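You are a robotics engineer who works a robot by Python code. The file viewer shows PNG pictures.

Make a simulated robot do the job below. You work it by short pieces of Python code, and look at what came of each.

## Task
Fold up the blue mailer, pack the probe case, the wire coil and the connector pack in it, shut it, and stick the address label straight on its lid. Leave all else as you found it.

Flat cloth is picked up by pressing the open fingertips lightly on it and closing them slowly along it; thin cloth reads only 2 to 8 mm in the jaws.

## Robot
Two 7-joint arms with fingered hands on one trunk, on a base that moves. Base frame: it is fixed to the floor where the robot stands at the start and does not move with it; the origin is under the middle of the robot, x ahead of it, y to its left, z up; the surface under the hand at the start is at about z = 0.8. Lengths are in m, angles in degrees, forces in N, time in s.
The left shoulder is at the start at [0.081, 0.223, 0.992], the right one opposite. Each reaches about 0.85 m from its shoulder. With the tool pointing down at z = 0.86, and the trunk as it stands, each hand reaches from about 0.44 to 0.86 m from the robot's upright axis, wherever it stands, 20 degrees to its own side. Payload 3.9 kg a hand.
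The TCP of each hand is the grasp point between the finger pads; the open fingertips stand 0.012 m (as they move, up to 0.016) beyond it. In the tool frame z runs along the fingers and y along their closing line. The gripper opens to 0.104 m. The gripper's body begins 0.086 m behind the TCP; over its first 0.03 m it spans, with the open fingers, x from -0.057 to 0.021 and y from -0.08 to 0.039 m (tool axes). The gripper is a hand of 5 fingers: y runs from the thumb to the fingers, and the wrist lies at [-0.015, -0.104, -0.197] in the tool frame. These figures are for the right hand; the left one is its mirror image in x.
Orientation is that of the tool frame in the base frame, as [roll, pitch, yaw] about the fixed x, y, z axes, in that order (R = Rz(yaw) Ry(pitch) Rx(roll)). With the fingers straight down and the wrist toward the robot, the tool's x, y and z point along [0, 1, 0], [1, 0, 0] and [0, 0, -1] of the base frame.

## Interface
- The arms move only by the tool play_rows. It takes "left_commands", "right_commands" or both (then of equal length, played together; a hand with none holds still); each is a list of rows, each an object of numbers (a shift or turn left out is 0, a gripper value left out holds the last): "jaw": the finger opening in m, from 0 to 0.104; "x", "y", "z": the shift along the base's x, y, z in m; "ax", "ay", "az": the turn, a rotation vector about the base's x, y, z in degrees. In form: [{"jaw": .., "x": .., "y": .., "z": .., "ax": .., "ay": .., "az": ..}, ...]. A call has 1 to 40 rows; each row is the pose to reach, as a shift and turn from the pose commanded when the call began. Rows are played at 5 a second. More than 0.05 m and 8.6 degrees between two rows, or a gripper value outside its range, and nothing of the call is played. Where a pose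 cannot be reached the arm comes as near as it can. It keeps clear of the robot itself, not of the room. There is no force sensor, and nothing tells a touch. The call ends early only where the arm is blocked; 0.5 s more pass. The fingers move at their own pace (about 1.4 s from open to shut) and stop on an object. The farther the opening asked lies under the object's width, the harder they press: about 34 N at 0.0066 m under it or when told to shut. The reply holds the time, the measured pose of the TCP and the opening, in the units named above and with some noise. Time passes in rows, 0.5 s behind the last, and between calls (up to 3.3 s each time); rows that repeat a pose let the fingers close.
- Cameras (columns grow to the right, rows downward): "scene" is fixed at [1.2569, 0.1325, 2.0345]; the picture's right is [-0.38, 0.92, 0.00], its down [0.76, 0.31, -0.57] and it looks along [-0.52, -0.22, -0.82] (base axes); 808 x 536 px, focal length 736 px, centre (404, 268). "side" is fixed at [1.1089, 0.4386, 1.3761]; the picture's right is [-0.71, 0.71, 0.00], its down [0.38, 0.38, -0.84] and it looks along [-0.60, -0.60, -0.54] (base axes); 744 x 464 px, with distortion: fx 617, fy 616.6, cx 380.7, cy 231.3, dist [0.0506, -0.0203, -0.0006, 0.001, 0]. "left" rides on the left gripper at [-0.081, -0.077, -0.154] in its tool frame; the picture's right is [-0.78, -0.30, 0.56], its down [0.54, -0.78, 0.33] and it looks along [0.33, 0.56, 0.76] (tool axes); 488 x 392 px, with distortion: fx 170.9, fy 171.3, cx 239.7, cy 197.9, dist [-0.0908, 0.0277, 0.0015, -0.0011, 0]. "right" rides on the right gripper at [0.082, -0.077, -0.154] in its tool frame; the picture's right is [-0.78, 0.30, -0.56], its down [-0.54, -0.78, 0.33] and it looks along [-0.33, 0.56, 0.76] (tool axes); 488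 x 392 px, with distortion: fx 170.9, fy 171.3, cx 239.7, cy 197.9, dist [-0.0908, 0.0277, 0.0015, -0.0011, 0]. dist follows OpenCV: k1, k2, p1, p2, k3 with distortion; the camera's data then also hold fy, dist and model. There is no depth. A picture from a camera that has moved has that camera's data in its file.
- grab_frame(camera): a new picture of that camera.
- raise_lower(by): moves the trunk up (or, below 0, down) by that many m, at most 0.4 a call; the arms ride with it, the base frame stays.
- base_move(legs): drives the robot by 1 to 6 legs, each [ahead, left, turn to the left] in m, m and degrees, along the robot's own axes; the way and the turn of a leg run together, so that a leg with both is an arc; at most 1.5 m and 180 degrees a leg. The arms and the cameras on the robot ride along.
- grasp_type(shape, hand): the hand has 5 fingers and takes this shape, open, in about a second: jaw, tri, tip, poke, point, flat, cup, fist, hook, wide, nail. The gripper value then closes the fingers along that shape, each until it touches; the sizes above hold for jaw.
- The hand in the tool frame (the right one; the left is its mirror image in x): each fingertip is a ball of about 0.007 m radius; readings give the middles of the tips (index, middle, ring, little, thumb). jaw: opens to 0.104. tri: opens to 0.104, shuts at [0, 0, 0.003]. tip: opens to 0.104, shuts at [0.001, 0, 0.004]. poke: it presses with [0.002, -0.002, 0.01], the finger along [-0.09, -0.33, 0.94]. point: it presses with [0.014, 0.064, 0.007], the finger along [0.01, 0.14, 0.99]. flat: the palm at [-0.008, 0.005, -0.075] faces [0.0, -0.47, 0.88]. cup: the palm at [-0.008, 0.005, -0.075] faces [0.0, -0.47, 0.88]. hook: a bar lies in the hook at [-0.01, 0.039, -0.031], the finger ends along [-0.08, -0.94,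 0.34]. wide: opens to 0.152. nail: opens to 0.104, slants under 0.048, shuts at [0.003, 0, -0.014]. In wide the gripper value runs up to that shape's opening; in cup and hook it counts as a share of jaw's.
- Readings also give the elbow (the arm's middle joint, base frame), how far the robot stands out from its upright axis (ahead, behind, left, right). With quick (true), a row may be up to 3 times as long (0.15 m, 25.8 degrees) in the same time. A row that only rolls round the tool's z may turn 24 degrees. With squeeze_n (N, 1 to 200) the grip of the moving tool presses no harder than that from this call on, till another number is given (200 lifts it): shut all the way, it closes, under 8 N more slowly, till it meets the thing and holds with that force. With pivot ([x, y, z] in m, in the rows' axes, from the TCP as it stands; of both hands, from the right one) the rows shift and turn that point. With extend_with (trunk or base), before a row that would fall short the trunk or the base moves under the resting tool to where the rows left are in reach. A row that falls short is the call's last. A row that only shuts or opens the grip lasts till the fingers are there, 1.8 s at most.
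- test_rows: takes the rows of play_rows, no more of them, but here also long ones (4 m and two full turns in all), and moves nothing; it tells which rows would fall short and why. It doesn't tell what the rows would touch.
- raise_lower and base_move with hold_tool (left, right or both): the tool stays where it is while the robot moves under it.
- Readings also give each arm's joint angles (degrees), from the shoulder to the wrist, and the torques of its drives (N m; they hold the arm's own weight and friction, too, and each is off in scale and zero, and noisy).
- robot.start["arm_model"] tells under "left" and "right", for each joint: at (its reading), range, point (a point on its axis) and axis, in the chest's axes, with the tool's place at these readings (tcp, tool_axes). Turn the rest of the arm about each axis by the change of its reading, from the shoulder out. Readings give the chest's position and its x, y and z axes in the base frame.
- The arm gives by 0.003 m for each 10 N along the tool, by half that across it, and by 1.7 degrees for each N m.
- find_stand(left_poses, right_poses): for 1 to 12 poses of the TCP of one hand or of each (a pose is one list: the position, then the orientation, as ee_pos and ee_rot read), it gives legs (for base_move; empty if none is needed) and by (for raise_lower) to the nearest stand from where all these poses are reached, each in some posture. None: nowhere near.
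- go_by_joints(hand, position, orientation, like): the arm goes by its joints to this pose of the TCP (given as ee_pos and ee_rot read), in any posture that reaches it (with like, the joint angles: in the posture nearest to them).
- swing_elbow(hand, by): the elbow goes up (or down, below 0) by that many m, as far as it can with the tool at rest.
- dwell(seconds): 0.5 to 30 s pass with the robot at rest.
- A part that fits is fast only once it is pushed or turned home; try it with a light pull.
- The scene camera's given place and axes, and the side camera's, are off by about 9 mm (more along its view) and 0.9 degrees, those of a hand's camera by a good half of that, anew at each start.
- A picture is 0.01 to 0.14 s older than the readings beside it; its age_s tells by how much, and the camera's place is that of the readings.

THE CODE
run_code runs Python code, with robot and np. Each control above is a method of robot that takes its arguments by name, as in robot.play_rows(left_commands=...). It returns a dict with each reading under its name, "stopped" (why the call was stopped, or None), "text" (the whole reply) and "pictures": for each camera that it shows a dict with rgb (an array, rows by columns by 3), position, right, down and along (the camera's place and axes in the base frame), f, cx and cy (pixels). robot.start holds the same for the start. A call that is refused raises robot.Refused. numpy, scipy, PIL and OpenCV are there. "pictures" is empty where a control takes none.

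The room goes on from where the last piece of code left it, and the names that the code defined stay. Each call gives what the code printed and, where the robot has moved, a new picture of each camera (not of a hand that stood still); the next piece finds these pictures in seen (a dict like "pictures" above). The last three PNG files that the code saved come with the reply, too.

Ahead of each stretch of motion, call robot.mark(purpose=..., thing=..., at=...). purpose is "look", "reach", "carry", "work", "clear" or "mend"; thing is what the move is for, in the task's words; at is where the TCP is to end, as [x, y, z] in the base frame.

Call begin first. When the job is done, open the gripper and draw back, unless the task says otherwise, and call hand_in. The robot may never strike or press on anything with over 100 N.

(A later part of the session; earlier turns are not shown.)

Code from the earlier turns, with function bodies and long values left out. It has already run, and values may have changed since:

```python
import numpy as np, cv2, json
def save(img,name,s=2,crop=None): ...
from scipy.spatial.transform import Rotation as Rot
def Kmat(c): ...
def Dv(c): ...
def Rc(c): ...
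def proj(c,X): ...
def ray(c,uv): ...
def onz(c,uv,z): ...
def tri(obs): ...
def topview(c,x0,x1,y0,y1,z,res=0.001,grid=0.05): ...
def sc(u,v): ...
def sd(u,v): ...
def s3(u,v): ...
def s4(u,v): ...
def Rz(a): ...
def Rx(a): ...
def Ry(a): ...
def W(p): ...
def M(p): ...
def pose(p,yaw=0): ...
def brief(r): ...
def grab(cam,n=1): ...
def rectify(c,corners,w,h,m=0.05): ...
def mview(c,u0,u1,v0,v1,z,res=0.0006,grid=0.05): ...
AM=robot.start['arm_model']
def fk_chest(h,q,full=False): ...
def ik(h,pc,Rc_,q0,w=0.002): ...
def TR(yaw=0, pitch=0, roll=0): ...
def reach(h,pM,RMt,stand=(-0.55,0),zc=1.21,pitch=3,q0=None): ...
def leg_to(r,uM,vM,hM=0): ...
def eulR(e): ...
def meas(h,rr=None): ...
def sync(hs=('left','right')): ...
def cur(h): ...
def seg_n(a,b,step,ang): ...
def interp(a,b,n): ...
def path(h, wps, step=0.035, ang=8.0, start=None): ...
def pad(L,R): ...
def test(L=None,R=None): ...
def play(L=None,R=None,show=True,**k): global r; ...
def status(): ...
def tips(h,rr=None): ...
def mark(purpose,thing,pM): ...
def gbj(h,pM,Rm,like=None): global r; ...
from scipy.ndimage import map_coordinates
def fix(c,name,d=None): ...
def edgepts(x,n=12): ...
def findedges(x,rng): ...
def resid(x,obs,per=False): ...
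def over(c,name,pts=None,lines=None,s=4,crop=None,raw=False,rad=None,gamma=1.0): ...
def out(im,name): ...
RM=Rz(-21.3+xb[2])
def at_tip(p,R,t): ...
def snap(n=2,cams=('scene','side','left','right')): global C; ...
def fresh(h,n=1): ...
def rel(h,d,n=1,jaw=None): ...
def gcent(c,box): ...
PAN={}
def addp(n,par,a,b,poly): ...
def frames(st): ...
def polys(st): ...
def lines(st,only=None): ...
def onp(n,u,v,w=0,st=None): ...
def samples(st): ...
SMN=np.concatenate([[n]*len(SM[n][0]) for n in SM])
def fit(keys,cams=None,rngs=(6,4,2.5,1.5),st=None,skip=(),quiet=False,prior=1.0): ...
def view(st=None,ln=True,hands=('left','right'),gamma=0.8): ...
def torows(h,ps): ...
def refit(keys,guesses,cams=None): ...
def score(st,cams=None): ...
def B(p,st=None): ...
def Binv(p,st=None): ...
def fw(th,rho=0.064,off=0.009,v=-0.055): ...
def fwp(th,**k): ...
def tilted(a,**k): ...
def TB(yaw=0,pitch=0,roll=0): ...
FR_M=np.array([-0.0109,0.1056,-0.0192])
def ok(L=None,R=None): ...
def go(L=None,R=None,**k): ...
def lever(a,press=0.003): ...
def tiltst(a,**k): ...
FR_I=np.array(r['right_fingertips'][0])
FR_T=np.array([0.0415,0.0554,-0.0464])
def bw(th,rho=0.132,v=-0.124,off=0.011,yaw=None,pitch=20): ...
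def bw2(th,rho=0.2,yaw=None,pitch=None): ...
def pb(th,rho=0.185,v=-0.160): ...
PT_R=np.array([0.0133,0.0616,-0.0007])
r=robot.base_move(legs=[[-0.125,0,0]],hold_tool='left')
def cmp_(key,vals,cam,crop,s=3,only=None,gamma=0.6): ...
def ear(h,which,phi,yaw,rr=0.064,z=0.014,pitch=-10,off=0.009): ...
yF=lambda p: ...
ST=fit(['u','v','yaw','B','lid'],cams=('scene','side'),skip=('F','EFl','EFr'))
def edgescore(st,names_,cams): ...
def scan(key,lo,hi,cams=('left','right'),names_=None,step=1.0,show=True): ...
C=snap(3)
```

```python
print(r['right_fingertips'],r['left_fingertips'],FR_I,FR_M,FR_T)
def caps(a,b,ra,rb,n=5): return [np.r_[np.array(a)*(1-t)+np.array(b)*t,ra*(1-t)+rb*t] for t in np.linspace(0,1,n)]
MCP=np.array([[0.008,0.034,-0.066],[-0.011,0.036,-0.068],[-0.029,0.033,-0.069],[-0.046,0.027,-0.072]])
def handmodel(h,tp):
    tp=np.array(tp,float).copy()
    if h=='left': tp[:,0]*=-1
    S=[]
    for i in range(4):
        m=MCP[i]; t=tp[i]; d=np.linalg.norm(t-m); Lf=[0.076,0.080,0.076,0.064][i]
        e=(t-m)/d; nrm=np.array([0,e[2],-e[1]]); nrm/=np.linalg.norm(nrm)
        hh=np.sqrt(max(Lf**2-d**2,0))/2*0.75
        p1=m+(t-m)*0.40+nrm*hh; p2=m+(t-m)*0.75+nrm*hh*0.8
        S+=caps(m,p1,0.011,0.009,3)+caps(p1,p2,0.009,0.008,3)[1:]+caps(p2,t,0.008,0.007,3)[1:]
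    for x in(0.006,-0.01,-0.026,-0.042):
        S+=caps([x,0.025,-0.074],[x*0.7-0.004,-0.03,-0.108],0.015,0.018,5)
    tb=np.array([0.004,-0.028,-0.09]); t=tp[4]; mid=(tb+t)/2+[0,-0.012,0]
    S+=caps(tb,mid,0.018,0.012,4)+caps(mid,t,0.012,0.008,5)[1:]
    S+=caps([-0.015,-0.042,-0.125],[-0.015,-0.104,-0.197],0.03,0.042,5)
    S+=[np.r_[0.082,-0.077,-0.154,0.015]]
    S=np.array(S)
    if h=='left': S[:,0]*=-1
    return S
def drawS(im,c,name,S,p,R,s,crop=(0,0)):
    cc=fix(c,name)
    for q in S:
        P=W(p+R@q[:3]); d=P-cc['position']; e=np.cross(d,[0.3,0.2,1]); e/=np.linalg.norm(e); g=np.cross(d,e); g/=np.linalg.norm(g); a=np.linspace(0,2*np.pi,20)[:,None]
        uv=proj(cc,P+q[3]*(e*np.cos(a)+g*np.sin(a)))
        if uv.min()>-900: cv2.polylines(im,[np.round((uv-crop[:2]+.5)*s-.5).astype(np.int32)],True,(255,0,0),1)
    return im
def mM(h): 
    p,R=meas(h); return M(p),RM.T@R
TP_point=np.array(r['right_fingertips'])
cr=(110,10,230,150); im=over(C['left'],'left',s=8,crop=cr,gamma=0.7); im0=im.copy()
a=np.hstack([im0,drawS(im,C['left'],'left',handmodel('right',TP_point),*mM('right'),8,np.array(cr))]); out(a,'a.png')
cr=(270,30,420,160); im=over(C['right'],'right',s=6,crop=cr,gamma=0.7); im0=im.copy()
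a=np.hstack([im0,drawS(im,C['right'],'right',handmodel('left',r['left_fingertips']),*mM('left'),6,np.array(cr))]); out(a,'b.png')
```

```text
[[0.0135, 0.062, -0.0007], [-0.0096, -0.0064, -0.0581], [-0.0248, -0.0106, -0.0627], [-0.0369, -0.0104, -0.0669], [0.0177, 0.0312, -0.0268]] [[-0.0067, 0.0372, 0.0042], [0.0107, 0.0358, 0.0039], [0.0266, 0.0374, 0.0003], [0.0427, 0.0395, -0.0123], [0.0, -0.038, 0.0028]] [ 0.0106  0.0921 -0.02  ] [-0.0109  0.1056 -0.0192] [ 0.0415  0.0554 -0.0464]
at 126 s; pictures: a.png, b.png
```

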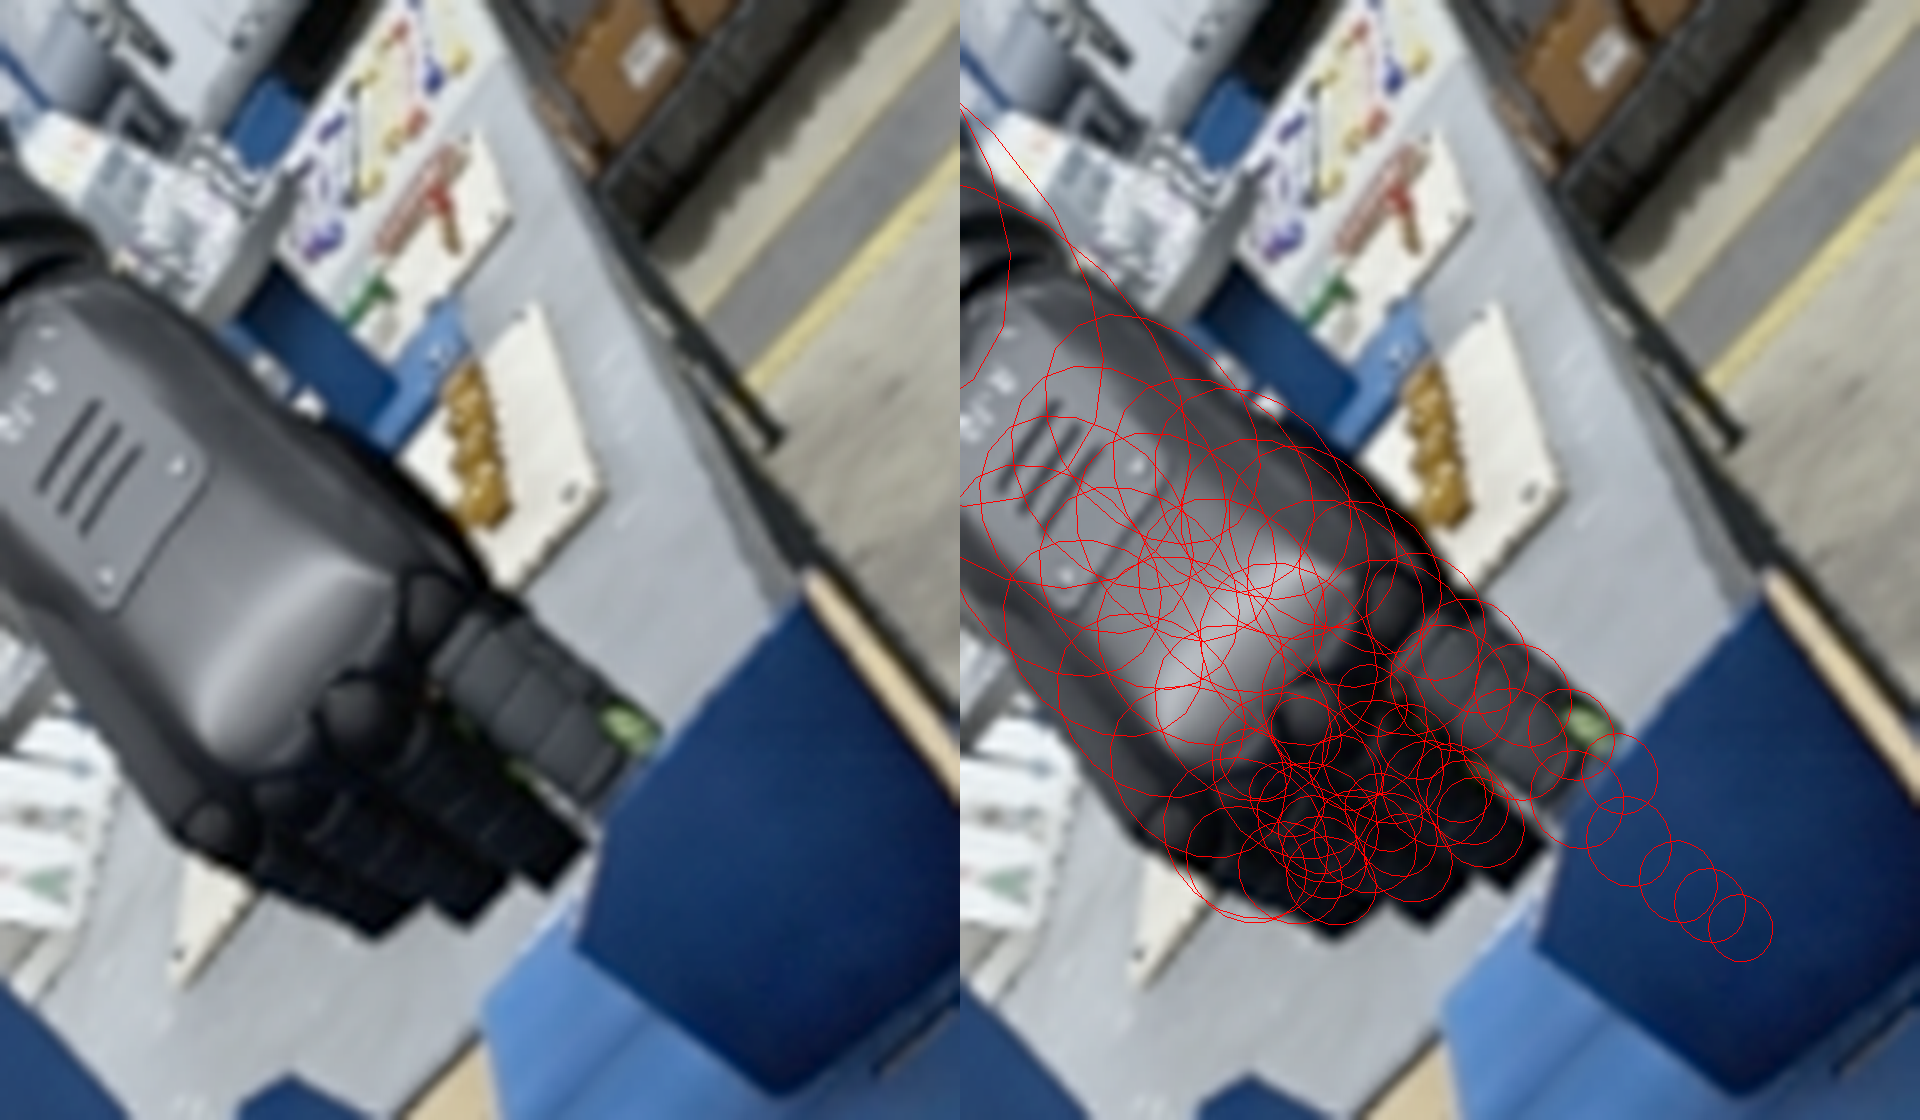

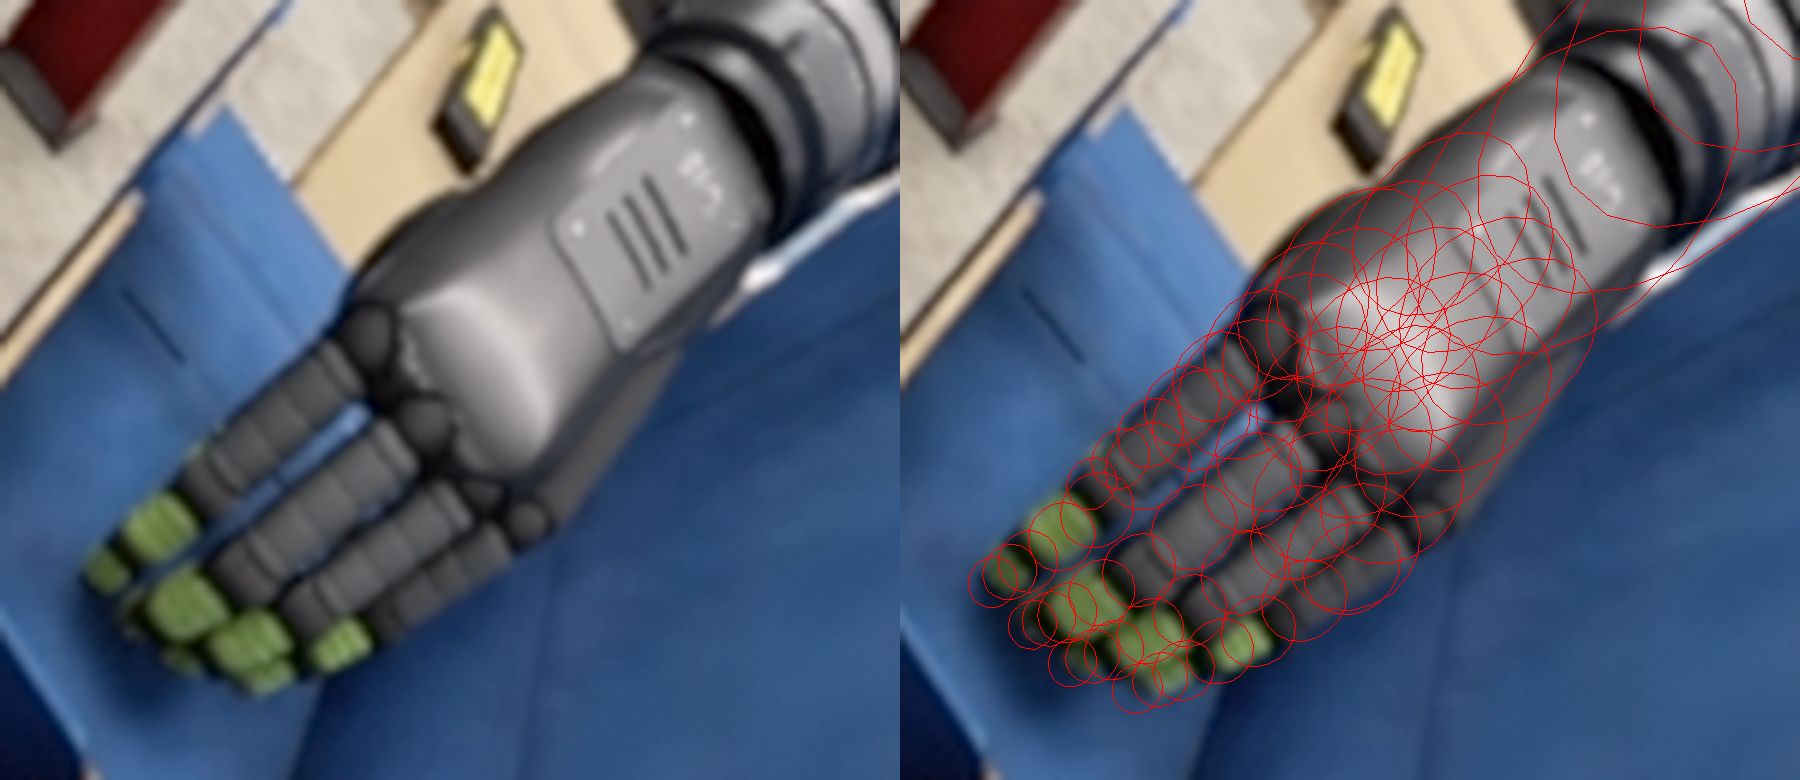

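```python
MCP=np.array([[0.008,0.029,-0.070],[-0.011,0.031,-0.072],[-0.029,0.028,-0.074],[-0.046,0.022,-0.077]])
def handmodel(h,tp,names=False):
    tp=np.array(tp,float).copy()
    if h=='left': tp[:,0]*=-1
    S=[];N=[]
    def add(l,n): S.extend(l); N.extend([n]*len(l))
    for i in range(4):
        m=MCP[i]; t=tp[i]; d=np.linalg.norm(t-m); l1=[0.041,0.045,0.042,0.035][i]; l2=[0.040,0.042,0.040,0.034][i]
        if d<0.055: l2*=0.85
        e=(t-m)/d; nrm=np.array([0,e[2],-e[1]]); nrm/=np.linalg.norm(nrm)
        a=np.clip((d*d+l1*l1-l2*l2)/(2*d),-l1,l1) if d<l1+l2 else d*l1/(l1+l2); hh=np.sqrt(max(l1*l1-a*a,0)) if d<l1+l2 else 0
        p1=m+e*a+nrm*hh*0.85
        add(caps(m,p1,0.010,0.0088,5),'imrl'[i]+'1'); add(caps(p1,t,0.0088,0.007,6)[1:-1],'imrl'[i]+'2'); add([np.r_[t,0.007]],'imrl'[i]+'T')
    for x in(0.005,-0.01,-0.026,-0.042): add(caps([x,0.020,-0.078],[x*0.7-0.004,-0.03,-0.108],0.014,0.018,5),'palm')
    tb=np.array([0.004,-0.028,-0.09]); t=tp[4]; mid=(tb+t)/2+[0,-0.012,0]
    add(caps(tb,mid,0.018,0.012,4),'t1'); add(caps(mid,t,0.012,0.007,6)[1:-1],'t2'); add([np.r_[t,0.007]],'tT')
    add(caps([-0.015,-0.042,-0.125],[-0.015,-0.104,-0.197],0.028,0.042,5),'wrist')
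    add([np.r_[0.082,-0.077,-0.154,0.015]],'cam')
    S=np.array(S)
    if h=='left': S[:,0]*=-1
    return (S,np.array(N)) if names else S
def pdist(P,poly):
    # P n x 3 in panel frame
    a=poly[:,:2]; b=np.roll(a,-1,0); q=P[:,None,:2]-a; e=b-a
    t=np.clip((q*e).sum(2)/(e*e).sum(1),0,1); d=np.linalg.norm(q-t[...,None]*e,axis=2).min(1)
    ins=np.array([cv2.pointPolygonTest((a*1000).astype(np.float32),(float(p[0]*1000),float(p[1]*1000)),False)>=0 for p in P])
    return np.hypot(np.where(ins,0,d),P[:,2]+0.0015)-0.0015
def clear(h,pose,tp,st=None,thr=0.012,others=None):
    S,N=handmodel(h,tp,True); P=pose[0]+S[:,:3]@pose[1].T; Fr=frames(st or ST); o=[]
    for n,(par,a,b,poly) in PAN.items():
        R,t=Fr[n]; d=pdist((P-t)@R,poly)-S[:,3]; i=np.argmin(d)
        if d[i]<thr: o.append('%s:%s %.0f'%(n,N[i],d[i]*1000))
    for nm,Q in (others or {}).items():
        d=(np.linalg.norm(P[:,None]-Q[None,:,:3],axis=2)-Q[:,3]).min(1)-S[:,3]; i=np.argmin(d)
        if d[i]<0.025: o.append('%s:%s %.0f'%(nm,N[i],d[i]*1000))
    return o
def handS(h,pose=None,tp=None):
    pose=pose or mM(h); S=handmodel(h,r[h+'_fingertips'] if tp is None else tp); return np.c_[pose[0]+S[:,:3]@pose[1].T,S[:,3]]
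def ear2(h,which,phi,yaw,lean=0,away=0,rr=0.064,z=0.014,off=0.009,pitch=-10):
    s=-1 if h=='right' else 1; n=('EF' if which=='F' else 'EB')+('r' if s<0 else 'l')
    st={**ST,n:phi,which:90}; uu=(-1 if which=='F' else 1)*(0.0815+z)
    p=onp(n,uu,s*(0.1285+rr),-off,st=st); Rn=frames(st)[n][0]; rad=Rn@[0,s,0]; nr=-Rn[:,2]
    rv=np.radians(lean)*np.cross([0,0,1],rad)+np.radians(away)*np.cross([0,0,1],nr)
    R=Rot.from_rotvec(rv).as_matrix()@TB(-s*yaw,pitch); t=PT_R*[-s,1,1]
    return (at_tip(p,R,t),R,np.nan)
LS=handS('left')
print('front ear as done')
for p in(-12,0,30,60,90,120,133): print(p,clear('right',ear('right','F',p,yF(p)),TP_point,{**ST,'EFr':max(p,0)},others={'L':LS}))
print('back')
for p in(-12,0,15,30,45,60,75,90,105,120,133):
    y=np.interp(p,[0,133],[100,80]); ln=np.interp(p,[0,60,133],[5,12,12]); aw=np.interp(p,[0,60,133],[3,5,0])
    print(p,clear('right',ear2('right','B',p,y,ln,aw),TP_point,{**ST,'EBr':max(p,0)},others={'L':LS}))
```

```text
front ear as done
-12 ['EFr:i1 7']
0 ['EFr:i1 -6', 'Sr:iT 9']
30 ['EFr:i1 -6', 'Sr:iT 7']
60 ['EFr:i1 -4', 'Sr:iT 7']
90 ['base:iT 8', 'EFr:i1 -3', 'Sr:iT 7']
120 ['base:iT 7', 'EFr:i1 -1']
133 ['base:iT 7', 'EFr:iT -1']
back
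-12 ['EBr:iT 12']
0 ['EBr:iT -1', 'Sr:iT 9']
15 ['EBr:iT -1', 'Sr:iT 7']
30 ['EBr:iT -1', 'Sr:iT 7']
45 ['EBr:iT -1', 'Sr:iT 7']
60 ['EBr:iT -1', 'Sr:iT 7']
75 ['EBr:iT -1', 'Sr:iT 7']
90 ['base:iT 8', 'EFr:i1 9', 'EBr:iT -1', 'Sr:iT 7']
105 ['base:iT 7', 'EFr:tT 6', 'EBr:i1 -3', 'Sr:iT 10']
120 ['base:iT 7', 'EFr:t2 3', 'EBr:i1 -4', 'Wr:l1 12']
133 ['base:iT 7', 'B:l1 11', 'lid:l1 3', 'EFr:t2 10', 'EBr:i1 -5', 'Wr:palm 4']
at 126 s; pictures: none, as the robot has not moved
```

```python
def earB(h,p):
    y=np.interp(p,[0,90,133],[100,90,80]); ln=np.interp(p,[0,60,100,133],[5,10,8,10]); aw=np.interp(p,[0,60,100,133],[3,6,10,9])
    return ear2(h,'B',p,y,ln,aw)
for p in(-12,0,15,30,45,60,75,90,105,120,133): print(p,clear('right',earB('right',p),TP_point,{**ST,'EBr':max(p,0)},others={'L':LS}))
e0=earB('right',-12); R_=e0[1]
tipB=lambda h,pB,R: (at_tip(B(pB),R,PT_R*[1 if h=='right' else -1,1,1]),R,np.nan)
wp=[tipB('right',[0.02,-0.222,0.018],R_),tipB('right',[0.095,-0.222,0.016],R_),tipB('right',[0.106,-0.208,0.014],R_),e0]
A=path('right',wp,step=0.035)
for a in A: print(np.round(Binv(a[0]+a[1]@PT_R),3),clear('right',a,TP_point))
Bp=path('right',[earB('right',p) for p in(3,18,33,48,63,78,93,106,119,128,133,133,120,103,85,66)],start=A[-1])
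print(len(A),len(Bp),ok(None,A+Bp))
```

```text
-12 ['EBr:iT 12']
0 ['EBr:iT -1', 'Sr:iT 9']
15 ['EBr:iT -1', 'Sr:iT 7']
30 ['EBr:iT -1', 'Sr:iT 7']
45 ['EBr:iT -1', 'Sr:iT 7']
60 ['EBr:iT -1', 'Sr:iT 7']
75 ['EBr:iT -1', 'Sr:iT 7']
90 ['base:iT 8', 'EBr:iT -1', 'Sr:iT 7']
105 ['base:iT 7', 'EFr:i1 8', 'EBr:iT -1', 'Sr:iT 10', 'Wr:l1 12']
120 ['base:iT 7', 'EFr:t2 4', 'EBr:iT -1']
133 ['base:iT 7', 'lid:l1 11', 'EFr:t2 4', 'EBr:iT -1', 'Wr:l1 10']
[-0.012 -0.184  0.015] ['Sr:iT 8']
[ 0.004 -0.203  0.017] ['Sr:iT 10', 'Kr:iT 11']
[ 0.02  -0.222  0.018] ['Ir:iT 11']
[ 0.045 -0.222  0.017] ['Kr:iT 11', 'Ir:iT 10']
[ 0.07  -0.222  0.017] ['EBr:i1 10', 'Kr:iT 11', 'Ir:iT 10']
[ 0.095 -0.222  0.016] ['EBr:iT 12']
[ 0.106 -0.208  0.014] []
[ 0.104 -0.189  0.014] ['EBr:iT 12']
right hand would fall short: row 4, 5, 6, 7, 8, 9, 10, 11 (row 4: the arm is stretched; short by 0.019 m and 0.0 degrees; another posture of the arm reaches the last pose; with extend_with the robot looks for a place from which the rows are in reach) []
8 16 False
at 126 s; pictures: scene, side
```

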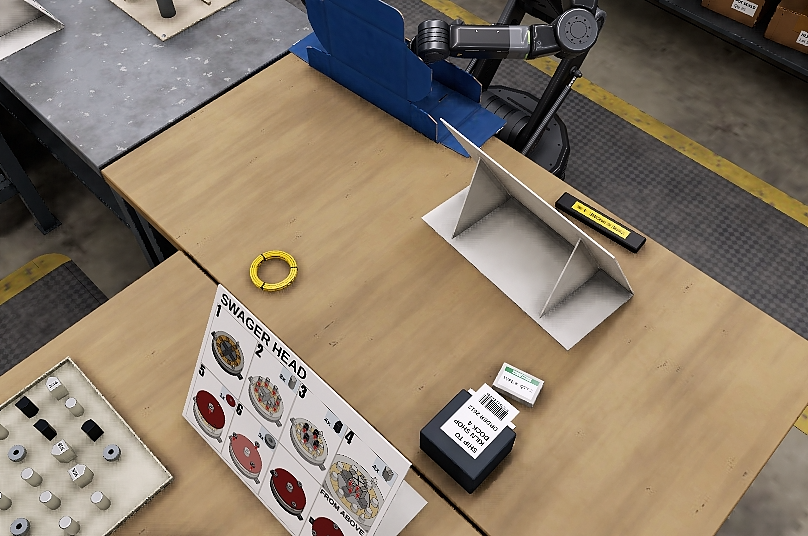

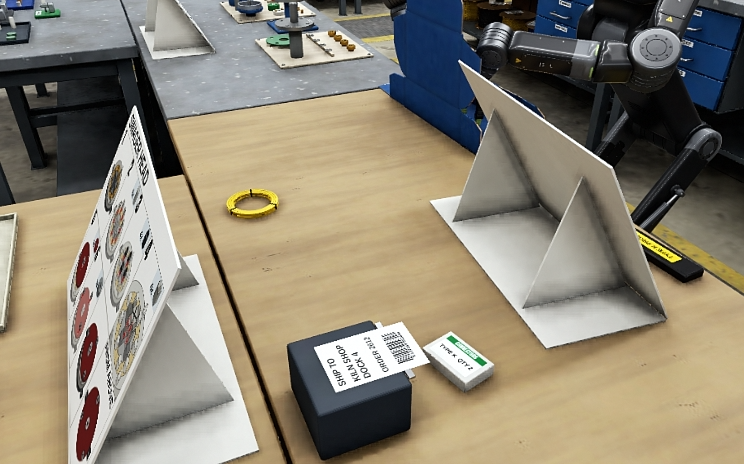

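```python
print(r['text'][:2500])
def ikM(h,pose,du=0,dv=0,dz=0,q0=None):
    Cc=np.array([r['chest_x'],r['chest_y'],r['chest_z']]).T if 'chest_x' in r else None
    return Cc
print([k for k in r.keys()])
```

```text
time: 126.0
left_ee_pos: [-0.0219, -0.4136, 0.8141]
left_ee_rot: [179.7, 0.1, -22.2]
left_grip_width: 0.0591
left_shape: jaw
left_fingertips: [[-0.0067, 0.0372, 0.0042], [0.0107, 0.0358, 0.0039], [0.0266, 0.0374, 0.0003], [0.0427, 0.0395, -0.0123], [0.0, -0.038, 0.0028]]
left_joint angles: [46.0, 27.4, -53.9, 84.7, 77.7, -69.8, -52.5]
left_joint torques: [5.69, 4.53, 0.03, -1.05, -2.46, -0.7, -0.16]
left_elbow: [-0.1424, -0.0441, 1.0094]
right_ee_pos: [-0.0997, -0.6602, 0.8263]
right_ee_rot: [-170.2, 0.4, 167.8]
right_grip_width: 0.096
right_shape: point
right_fingertips: [[0.0135, 0.062, -0.0007], [-0.0096, -0.0064, -0.0581], [-0.0248, -0.0106, -0.0627], [-0.0369, -0.0104, -0.0669], [0.0177, 0.0312, -0.0268]]
right_joint angles: [63.5, 42.4, -75.1, 81.4, 94.9, -69.3, -68.2]
right_joint torques: [16.04, 0.68, 6.45, 3.08, 0.94, 0.15, -0.09]
right_elbow: [-0.4242, -0.7802, 1.0955]
right joints allow a turn about the tool's z of: [160.0, -110.0]
trunk travel left (down, up): [-0.325, 0.067]
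robot x, y, heading: [-0.4928, -0.293, -21.6]
stands out: [0.58, 0.332, 0.439, 0.505]
chest position: [-0.4805, -0.2976, 1.2145]
chest axes: [[0.9288, -0.3671, -0.0513], [0.3676, 0.93, 0.0011], [0.0473, -0.0199, 0.9987]]
['stopped', 'text', 'time', 'left_ee_pos', 'left_ee_rot', 'left_grip_width', 'left_shape', 'left_fingertips', 'left_joint angles', 'left_joint torques', 'left_elbow', 'right_ee_pos', 'right_ee_rot', 'right_grip_width', 'right_shape', 'right_fingertips', 'right_joint angles', 'right_joint torques', 'right_elbow', "right joints allow a turn about the tool's z of", 'trunk travel left (down, up)', 'robot x, y, heading', 'stands out', 'chest position', 'chest axes', 'pictures']
at 126 s; pictures: none, as the robot has not moved
```

```python
def chest(du=0,dv=0,dz=0,dh=0):
    c=M(np.array(r['chest position'])); Cc=RM.T@np.array(r['chest axes']).T
    return c+[du,dv,dz],Rz(dh)@Cc
def ikseq(h,poses,du=0,dv=0,dz=0,dh=0,q0=None,pr=True):
    c,Cc=chest(du,dv,dz,dh); q=np.array(r[h+'_joint angles'] if q0 is None else q0,float); o=[]
    for p in poses:
        q,e,a=ik(h,Cc.T@(p[0]-c),Cc.T@p[1],q); o.append(np.r_[q,e*1000,a])
    o=np.array(o)
    if pr: print(h,'max err %.0f mm %.1f deg'%(o[:,7].max(),o[:,8].max()),'qmin',o[:,:7].min(0).round().astype(int).tolist(),'qmax',o[:,:7].max(0).round().astype(int).tolist())
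    return o
print(AM['left']['range'],AM['right']['range'])
pa=tri([(fix(C['left'],'left'),(895/2.5,470/2.5)),(fix(C['right'],'right'),(380/2.5,415/2.5))]) if False else None
for nm,px in(('left',(893/2.5,460/2.5)),('right',(400/2.5,395/2.5)),('right',(300/2.5,470/2.5))):
    cc=fix(C[nm],nm); d=ray(cc,px); d=np.ravel(d)
    for z in(0.08,0.2): print(nm,z,np.round(M(cc['position']+d*(z-cc['position'][2])/d[2]),3))
EL_F=[ear('left','F',p,yF(p)) for p in(-12,15,45,75,105,133)]
EL_B=[earB('left',p) for p in(-12,15,45,75,105,133)]
for du in(0.08,0.1,0.12):
    print(du); ikseq('right',A+Bp,du); ikseq('left',[cur('left')]+EL_F,du); ikseq('left',[cur('left')]+EL_B,du)
```

```text
[[-66.0, 170.0], [-23.0, 147.0], [-147.0, 147.0], [2.0, 144.0], [-164.0, 164.0], [-115.0, 115.0], [-172.0, 172.0]] [[-66.0, 170.0], [-23.0, 147.0], [-147.0, 147.0], [2.0, 144.0], [-164.0, 164.0], [-115.0, 115.0], [-172.0, 172.0]]
left 0.08 [-0.465 -0.175 -0.723]
left 0.2 [-0.436 -0.132 -0.603]
right 0.08 [-0.429  0.107 -0.723]
right 0.2 [-0.403  0.061 -0.603]
right 0.08 [-0.449 -0.135 -0.723]
right 0.2 [-0.421 -0.149 -0.603]
0.08
right max err 0 mm 0.0 deg qmin [52, 29, -75, 47, 63, -82, -93] qmax [68, 51, -68, 108, 105, -49, -28]
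left max err 0 mm 0.0 deg qmin [-29, 28, -55, 102, 33, -98, -59] qmax [37, 37, 7, 144, 72, -67, -7]
left max err 0 mm 0.0 deg qmin [26, 35, -55, 61, 56, -88, -85] qmax [52, 55, -39, 114, 93, -60, -34]
0.1
right max err 0 mm 0.0 deg qmin [51, 33, -76, 56, 60, -80, -89] qmax [66, 54, -68, 112, 104, -48, -25]
left max err 8 mm 0.7 deg qmin [16, 36, -66, 107, 17, -67, -47] qmax [48, 84, -55, 144, 81, -45, 55]
left max err 0 mm 0.0 deg qmin [22, 36, -55, 68, 55, -87, -82] qmax [49, 57, -38, 118, 93, -58, -32]
0.12
right max err 0 mm 0.0 deg qmin [49, 37, -76, 63, 57, -78, -86] qmax [65, 56, -69, 116, 104, -47, -22]
left max err 16 mm 1.4 deg qmin [20, 38, -76, 110, 11, -66, -44] qmax [51, 87, -55, 144, 81, -42, 59]
left max err 0 mm 0.0 deg qmin [19, 38, -55, 74, 53, -86, -80] qmax [46, 60, -37, 122, 93, -56, -31]
at 126 s; pictures: none, as the robot has not moved
```

```python
def earF(h,p):
    y=np.interp(p,[0,133],[45,100]); ln=0; aw=np.interp(p,[0,60,133],[5,5,4])
    return ear2(h,'F',p,y,ln,aw)
TP_pointL=TP_point*[-1,1,1]
for p in(-12,0,30,60,90,120,133): print(p,clear('left',earF('left',p),TP_pointL,{**ST,'EFl':max(p,0)}))
EL_F=[earF('left',p) for p in(-12,15,45,75,105,133)]
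for du in(0.06,0.07,0.08):
    print(du); ikseq('right',A+Bp,du); ikseq('left',[cur('left')]+EL_F,du); ikseq('left',[cur('left')]+EL_B,du)
```

```text
-12 ['EFl:i1 10']
0 ['EFl:i1 -3', 'Sl:iT 9']
30 ['EFl:i1 -3', 'Sl:iT 7']
60 ['EFl:iT -2', 'Sl:iT 7']
90 ['base:iT 8', 'EFl:iT -1', 'Sl:iT 7']
120 ['base:iT 7', 'EFl:iT -1']
133 ['base:iT 7', 'EFl:iT -1']
0.06
right max err 0 mm 0.0 deg qmin [53, 24, -75, 35, 65, -84, -99] qmax [70, 49, -67, 104, 105, -50, -31]
left max err 0 mm 0.0 deg qmin [-25, 29, -55, 98, 42, -97, -63] qmax [40, 40, 6, 138, 74, -67, -19]
left max err 0 mm 0.0 deg qmin [29, 33, -55, 53, 57, -88, -88] qmax [56, 52, -40, 110, 92, -61, -36]
0.07
right max err 0 mm 0.0 deg qmin [53, 27, -75, 41, 64, -83, -95] qmax [69, 50, -67, 106, 105, -50, -30]
left max err 0 mm 0.0 deg qmin [-28, 30, -55, 100, 41, -97, -62] qmax [38, 40, 8, 140, 73, -67, -20]
left max err 0 mm 0.0 deg qmin [27, 34, -55, 57, 57, -88, -86] qmax [54, 53, -39, 112, 92, -60, -35]
0.08
right max err 0 mm 0.0 deg qmin [52, 29, -75, 47, 63, -82, -93] qmax [68, 51, -68, 108, 105, -49, -28]
left max err 0 mm 0.0 deg qmin [-30, 30, -55, 102, 41, -97, -61] qmax [37, 40, 9, 141, 72, -67, -21]
left max err 0 mm 0.0 deg qmin [26, 35, -55, 61, 56, -88, -85] qmax [52, 55, -39, 114, 93, -60, -34]
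at 126 s; pictures: none, as the robot has not moved
```

```python
mark('reach','back-right ear of the mailer',e0[0])
r=robot.base_move(legs=[[0.07,0,0]],hold_tool='both'); status(); print(M(np.r_[r['robot x, y, heading'][:2],0.8]),r['robot x, y, heading'])
C=snap(2); ST2=fit(['u','v','yaw','B','lid'],cams=('scene','side'),skip=('F','EFl','EFr'))
```

```text
t 128.7 stopped: None
left M [-0.1709, 0.062, 0.0107] err mm [1.9, -2.4, 7.2] deg [-0.2, 0.0, -0.1] w 0.0589 jaw q [39, 34, -54, 101, 73, -68, -44] tau [4.61, 3.86, -0.1, -0.83, -2.06, -0.6, -0.33] elb [-0.39, 0.39, 0.19]
right M [-0.154, -0.1955, 0.0242] err mm [0.1, -1.4, -0.3] deg [-0.2, -0.4, 0.3] w 0.096 point q [59, 51, -75, 99, 90, -65, -59] tau [13.2, 3.0, 6.66, 3.3, 0.94, 0.35, -0.16] elb [-0.38, -0.46, 0.29]
[-0.58658947  0.00311084 -0.003     ] [-0.4299, -0.3172, -21.7]
{'u': -0.1591, 'v': 0.0301, 'yaw': 3.62, 'B': (89.9, 63), 'lid': (-1.6, 2)} [('scene', 158, 0.11), ('side', 144, 0.22)]
at 129 s; pictures: scene, side
```

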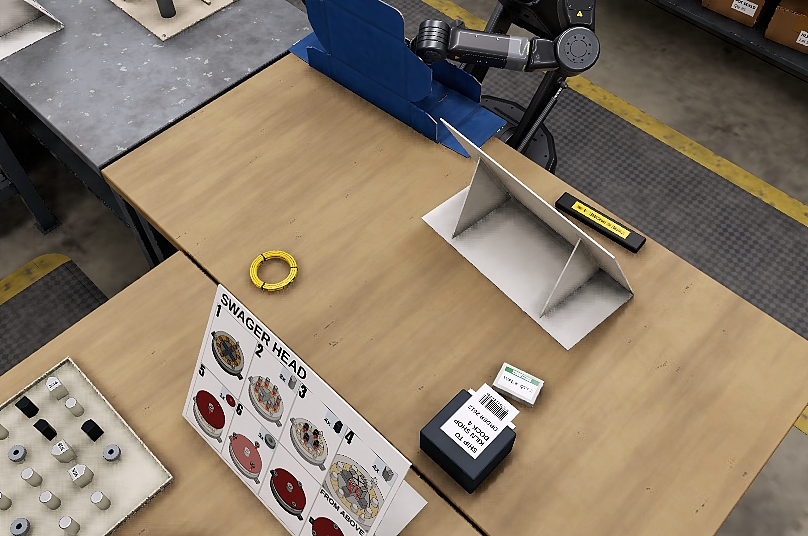

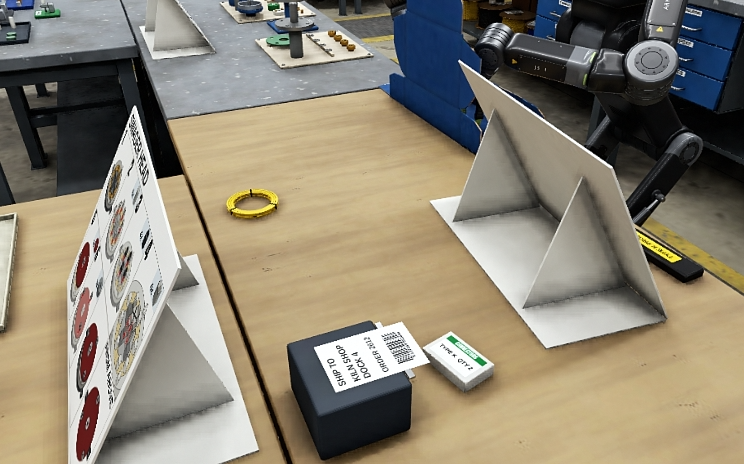

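```python
mark('work','back-right ear of the mailer',Bp[-1][0])
go(None,A+Bp)
C=snap(3); ST2=fit(['u','v','yaw','B','lid'],cams=('scene','side'),skip=('F','EFl','EFr','EBr'))
ST.update({k:ST2[k] for k in('u','v','yaw','B','lid')}); scan('EBr',60,120); view()
```

```text
right hand would fall short: row 7 (row 7: the arm is stretched; short by 0.009 m and 0.0 degrees; another posture of the arm reaches the last pose; with extend_with the robot looks for a place from which the rows are in reach) []
Traceback (most recent call last):
  File "code68", line 2, in <module>
    go(None,A+Bp)
    ~~^^^^^^^^^^^
  File "code43", line 11, in go
    if not ok(L,R): raise RuntimeError('not in reach')
                    ^^^^^^^^^^^^^^^^^^^^^^^^^^^^^^^^^^
RuntimeError: not in reach
at 129 s; pictures: scene, side
```

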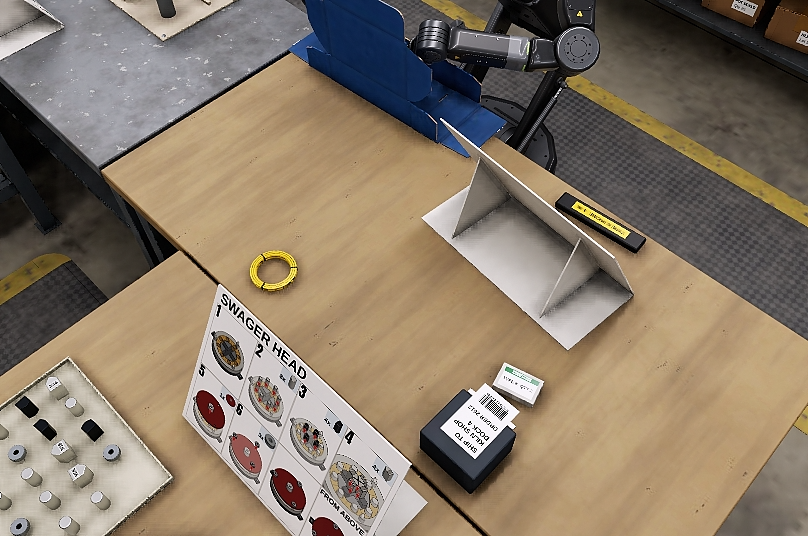

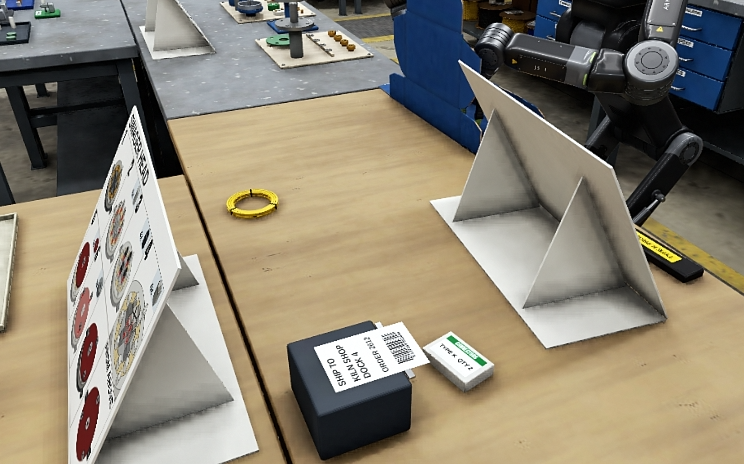

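```python
def earB(h,p):
    y=np.interp(p,[0,90,133],[90,90,80]); ln=np.interp(p,[0,60,100,133],[5,10,8,10]); aw=np.interp(p,[0,60,100,133],[3,6,10,9])
    return ear2(h,'B',p,y,ln,aw)
for p in(-12,0,15,30,45,60,75): print(p,clear('right',earB('right',p),TP_point,{**ST,'EBr':max(p,0)}))
e0=earB('right',-10); R_=e0[1]
wp=[tipB('right',[0.02,-0.222,0.018],R_),tipB('right',[0.094,-0.222,0.016],R_),tipB('right',[0.104,-0.208,0.014],R_),e0]
A=path('right',wp,step=0.04)
for a in A: print(np.round(Binv(a[0]+a[1]@PT_R),3),clear('right',a,TP_point))
Bp=path('right',[earB('right',p) for p in(3,18,33,48,63,78,93,106,119,128,133,133,120,103,85,66)],start=A[-1])
print(len(A),len(Bp),ok(None,A+Bp))
```

```text
-12 ['EBr:iT 12']
0 ['EBr:iT -1', 'Sr:iT 9']
15 ['EBr:iT -1', 'Sr:iT 7']
30 ['EBr:iT -1', 'Sr:iT 7']
45 ['EBr:iT -1', 'Sr:iT 7']
60 ['EBr:iT -1', 'Sr:iT 7']
75 ['EBr:iT -1', 'Sr:iT 7']
[-0.004 -0.193  0.016] ['Sr:iT 9']
[ 0.02  -0.222  0.018] ['Ir:iT 11']
[ 0.057 -0.222  0.017] ['Kr:iT 11', 'Ir:iT 10']
[ 0.094 -0.222  0.016] ['EBr:iT 11']
[ 0.104 -0.208  0.014] []
[ 0.101 -0.19   0.014] ['EBr:iT 10']
6 16 True
at 129 s; pictures: scene, side
```

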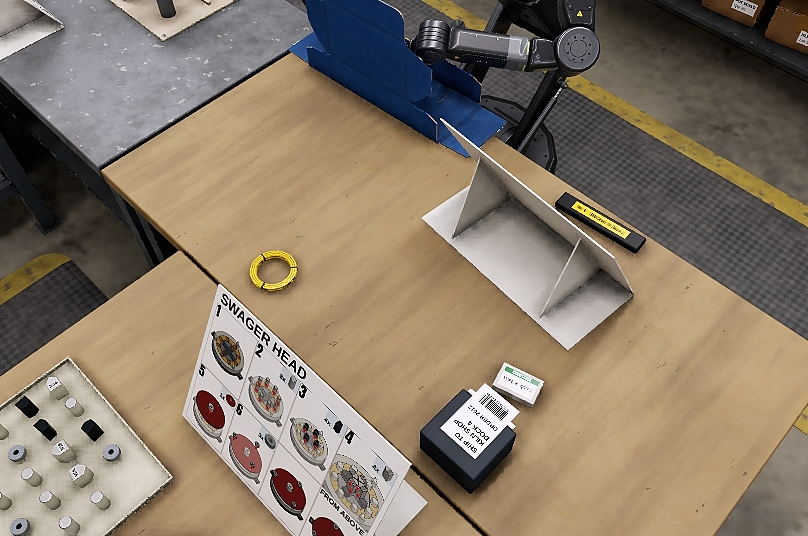

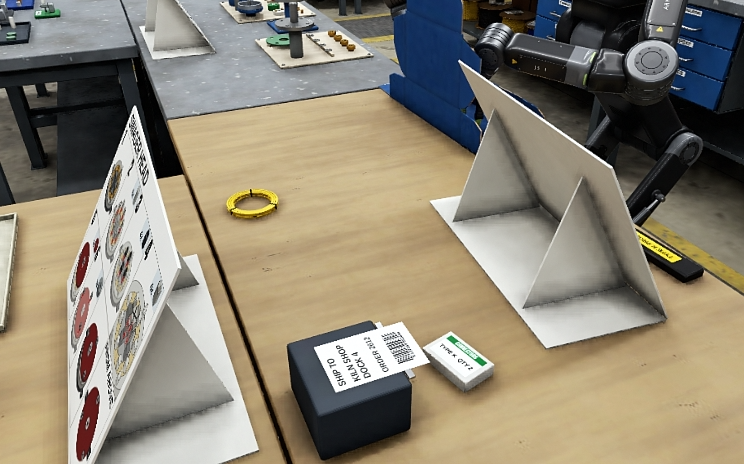

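```python
mark('work','back-right ear of the mailer',Bp[-1][0])
play(None,A+Bp)
C=snap(3); ST2=fit(['u','v','yaw','B','lid'],cams=('scene','side'),skip=('F','EFl','EFr','EBr'))
ST.update({k:ST2[k] for k in('u','v','yaw','B','lid')}); scan('EBr',60,120); view()
```

```text
t 134.3 stopped: None
left M [-0.1714, 0.0619, 0.0112] err mm [1.4, -2.5, 7.7] deg [-0.6, 0.0, -0.1] w 0.0592 jaw q [39, 34, -54, 102, 73, -68, -43] tau [9.34, 1.03, 5.22, 4.15, 0.57, 0.5, 0.04] elb [-0.39, 0.4, 0.19]
right M [-0.105, -0.1935, 0.0154] err mm [0.4, -2.1, 0.2] deg [-0.1, -0.4, 0.2] w 0.0 point q [54, 51, -70, 91, 98, -57, -70] tau [14.33, 2.58, 7.09, 3.19, 0.97, 0.31, -0.09] elb [-0.39, -0.46, 0.28]
{'u': -0.1878, 'v': 0.0576, 'yaw': -19.16, 'B': (91.8, 62), 'lid': (0.5, 7)} [('scene', 132, 0.16), ('side', 144, 0.13)]
EBr 101.0 score 20.7 median 18.2
at 134 s; pictures: scene, right, side, a.png, b.png, c.png
```

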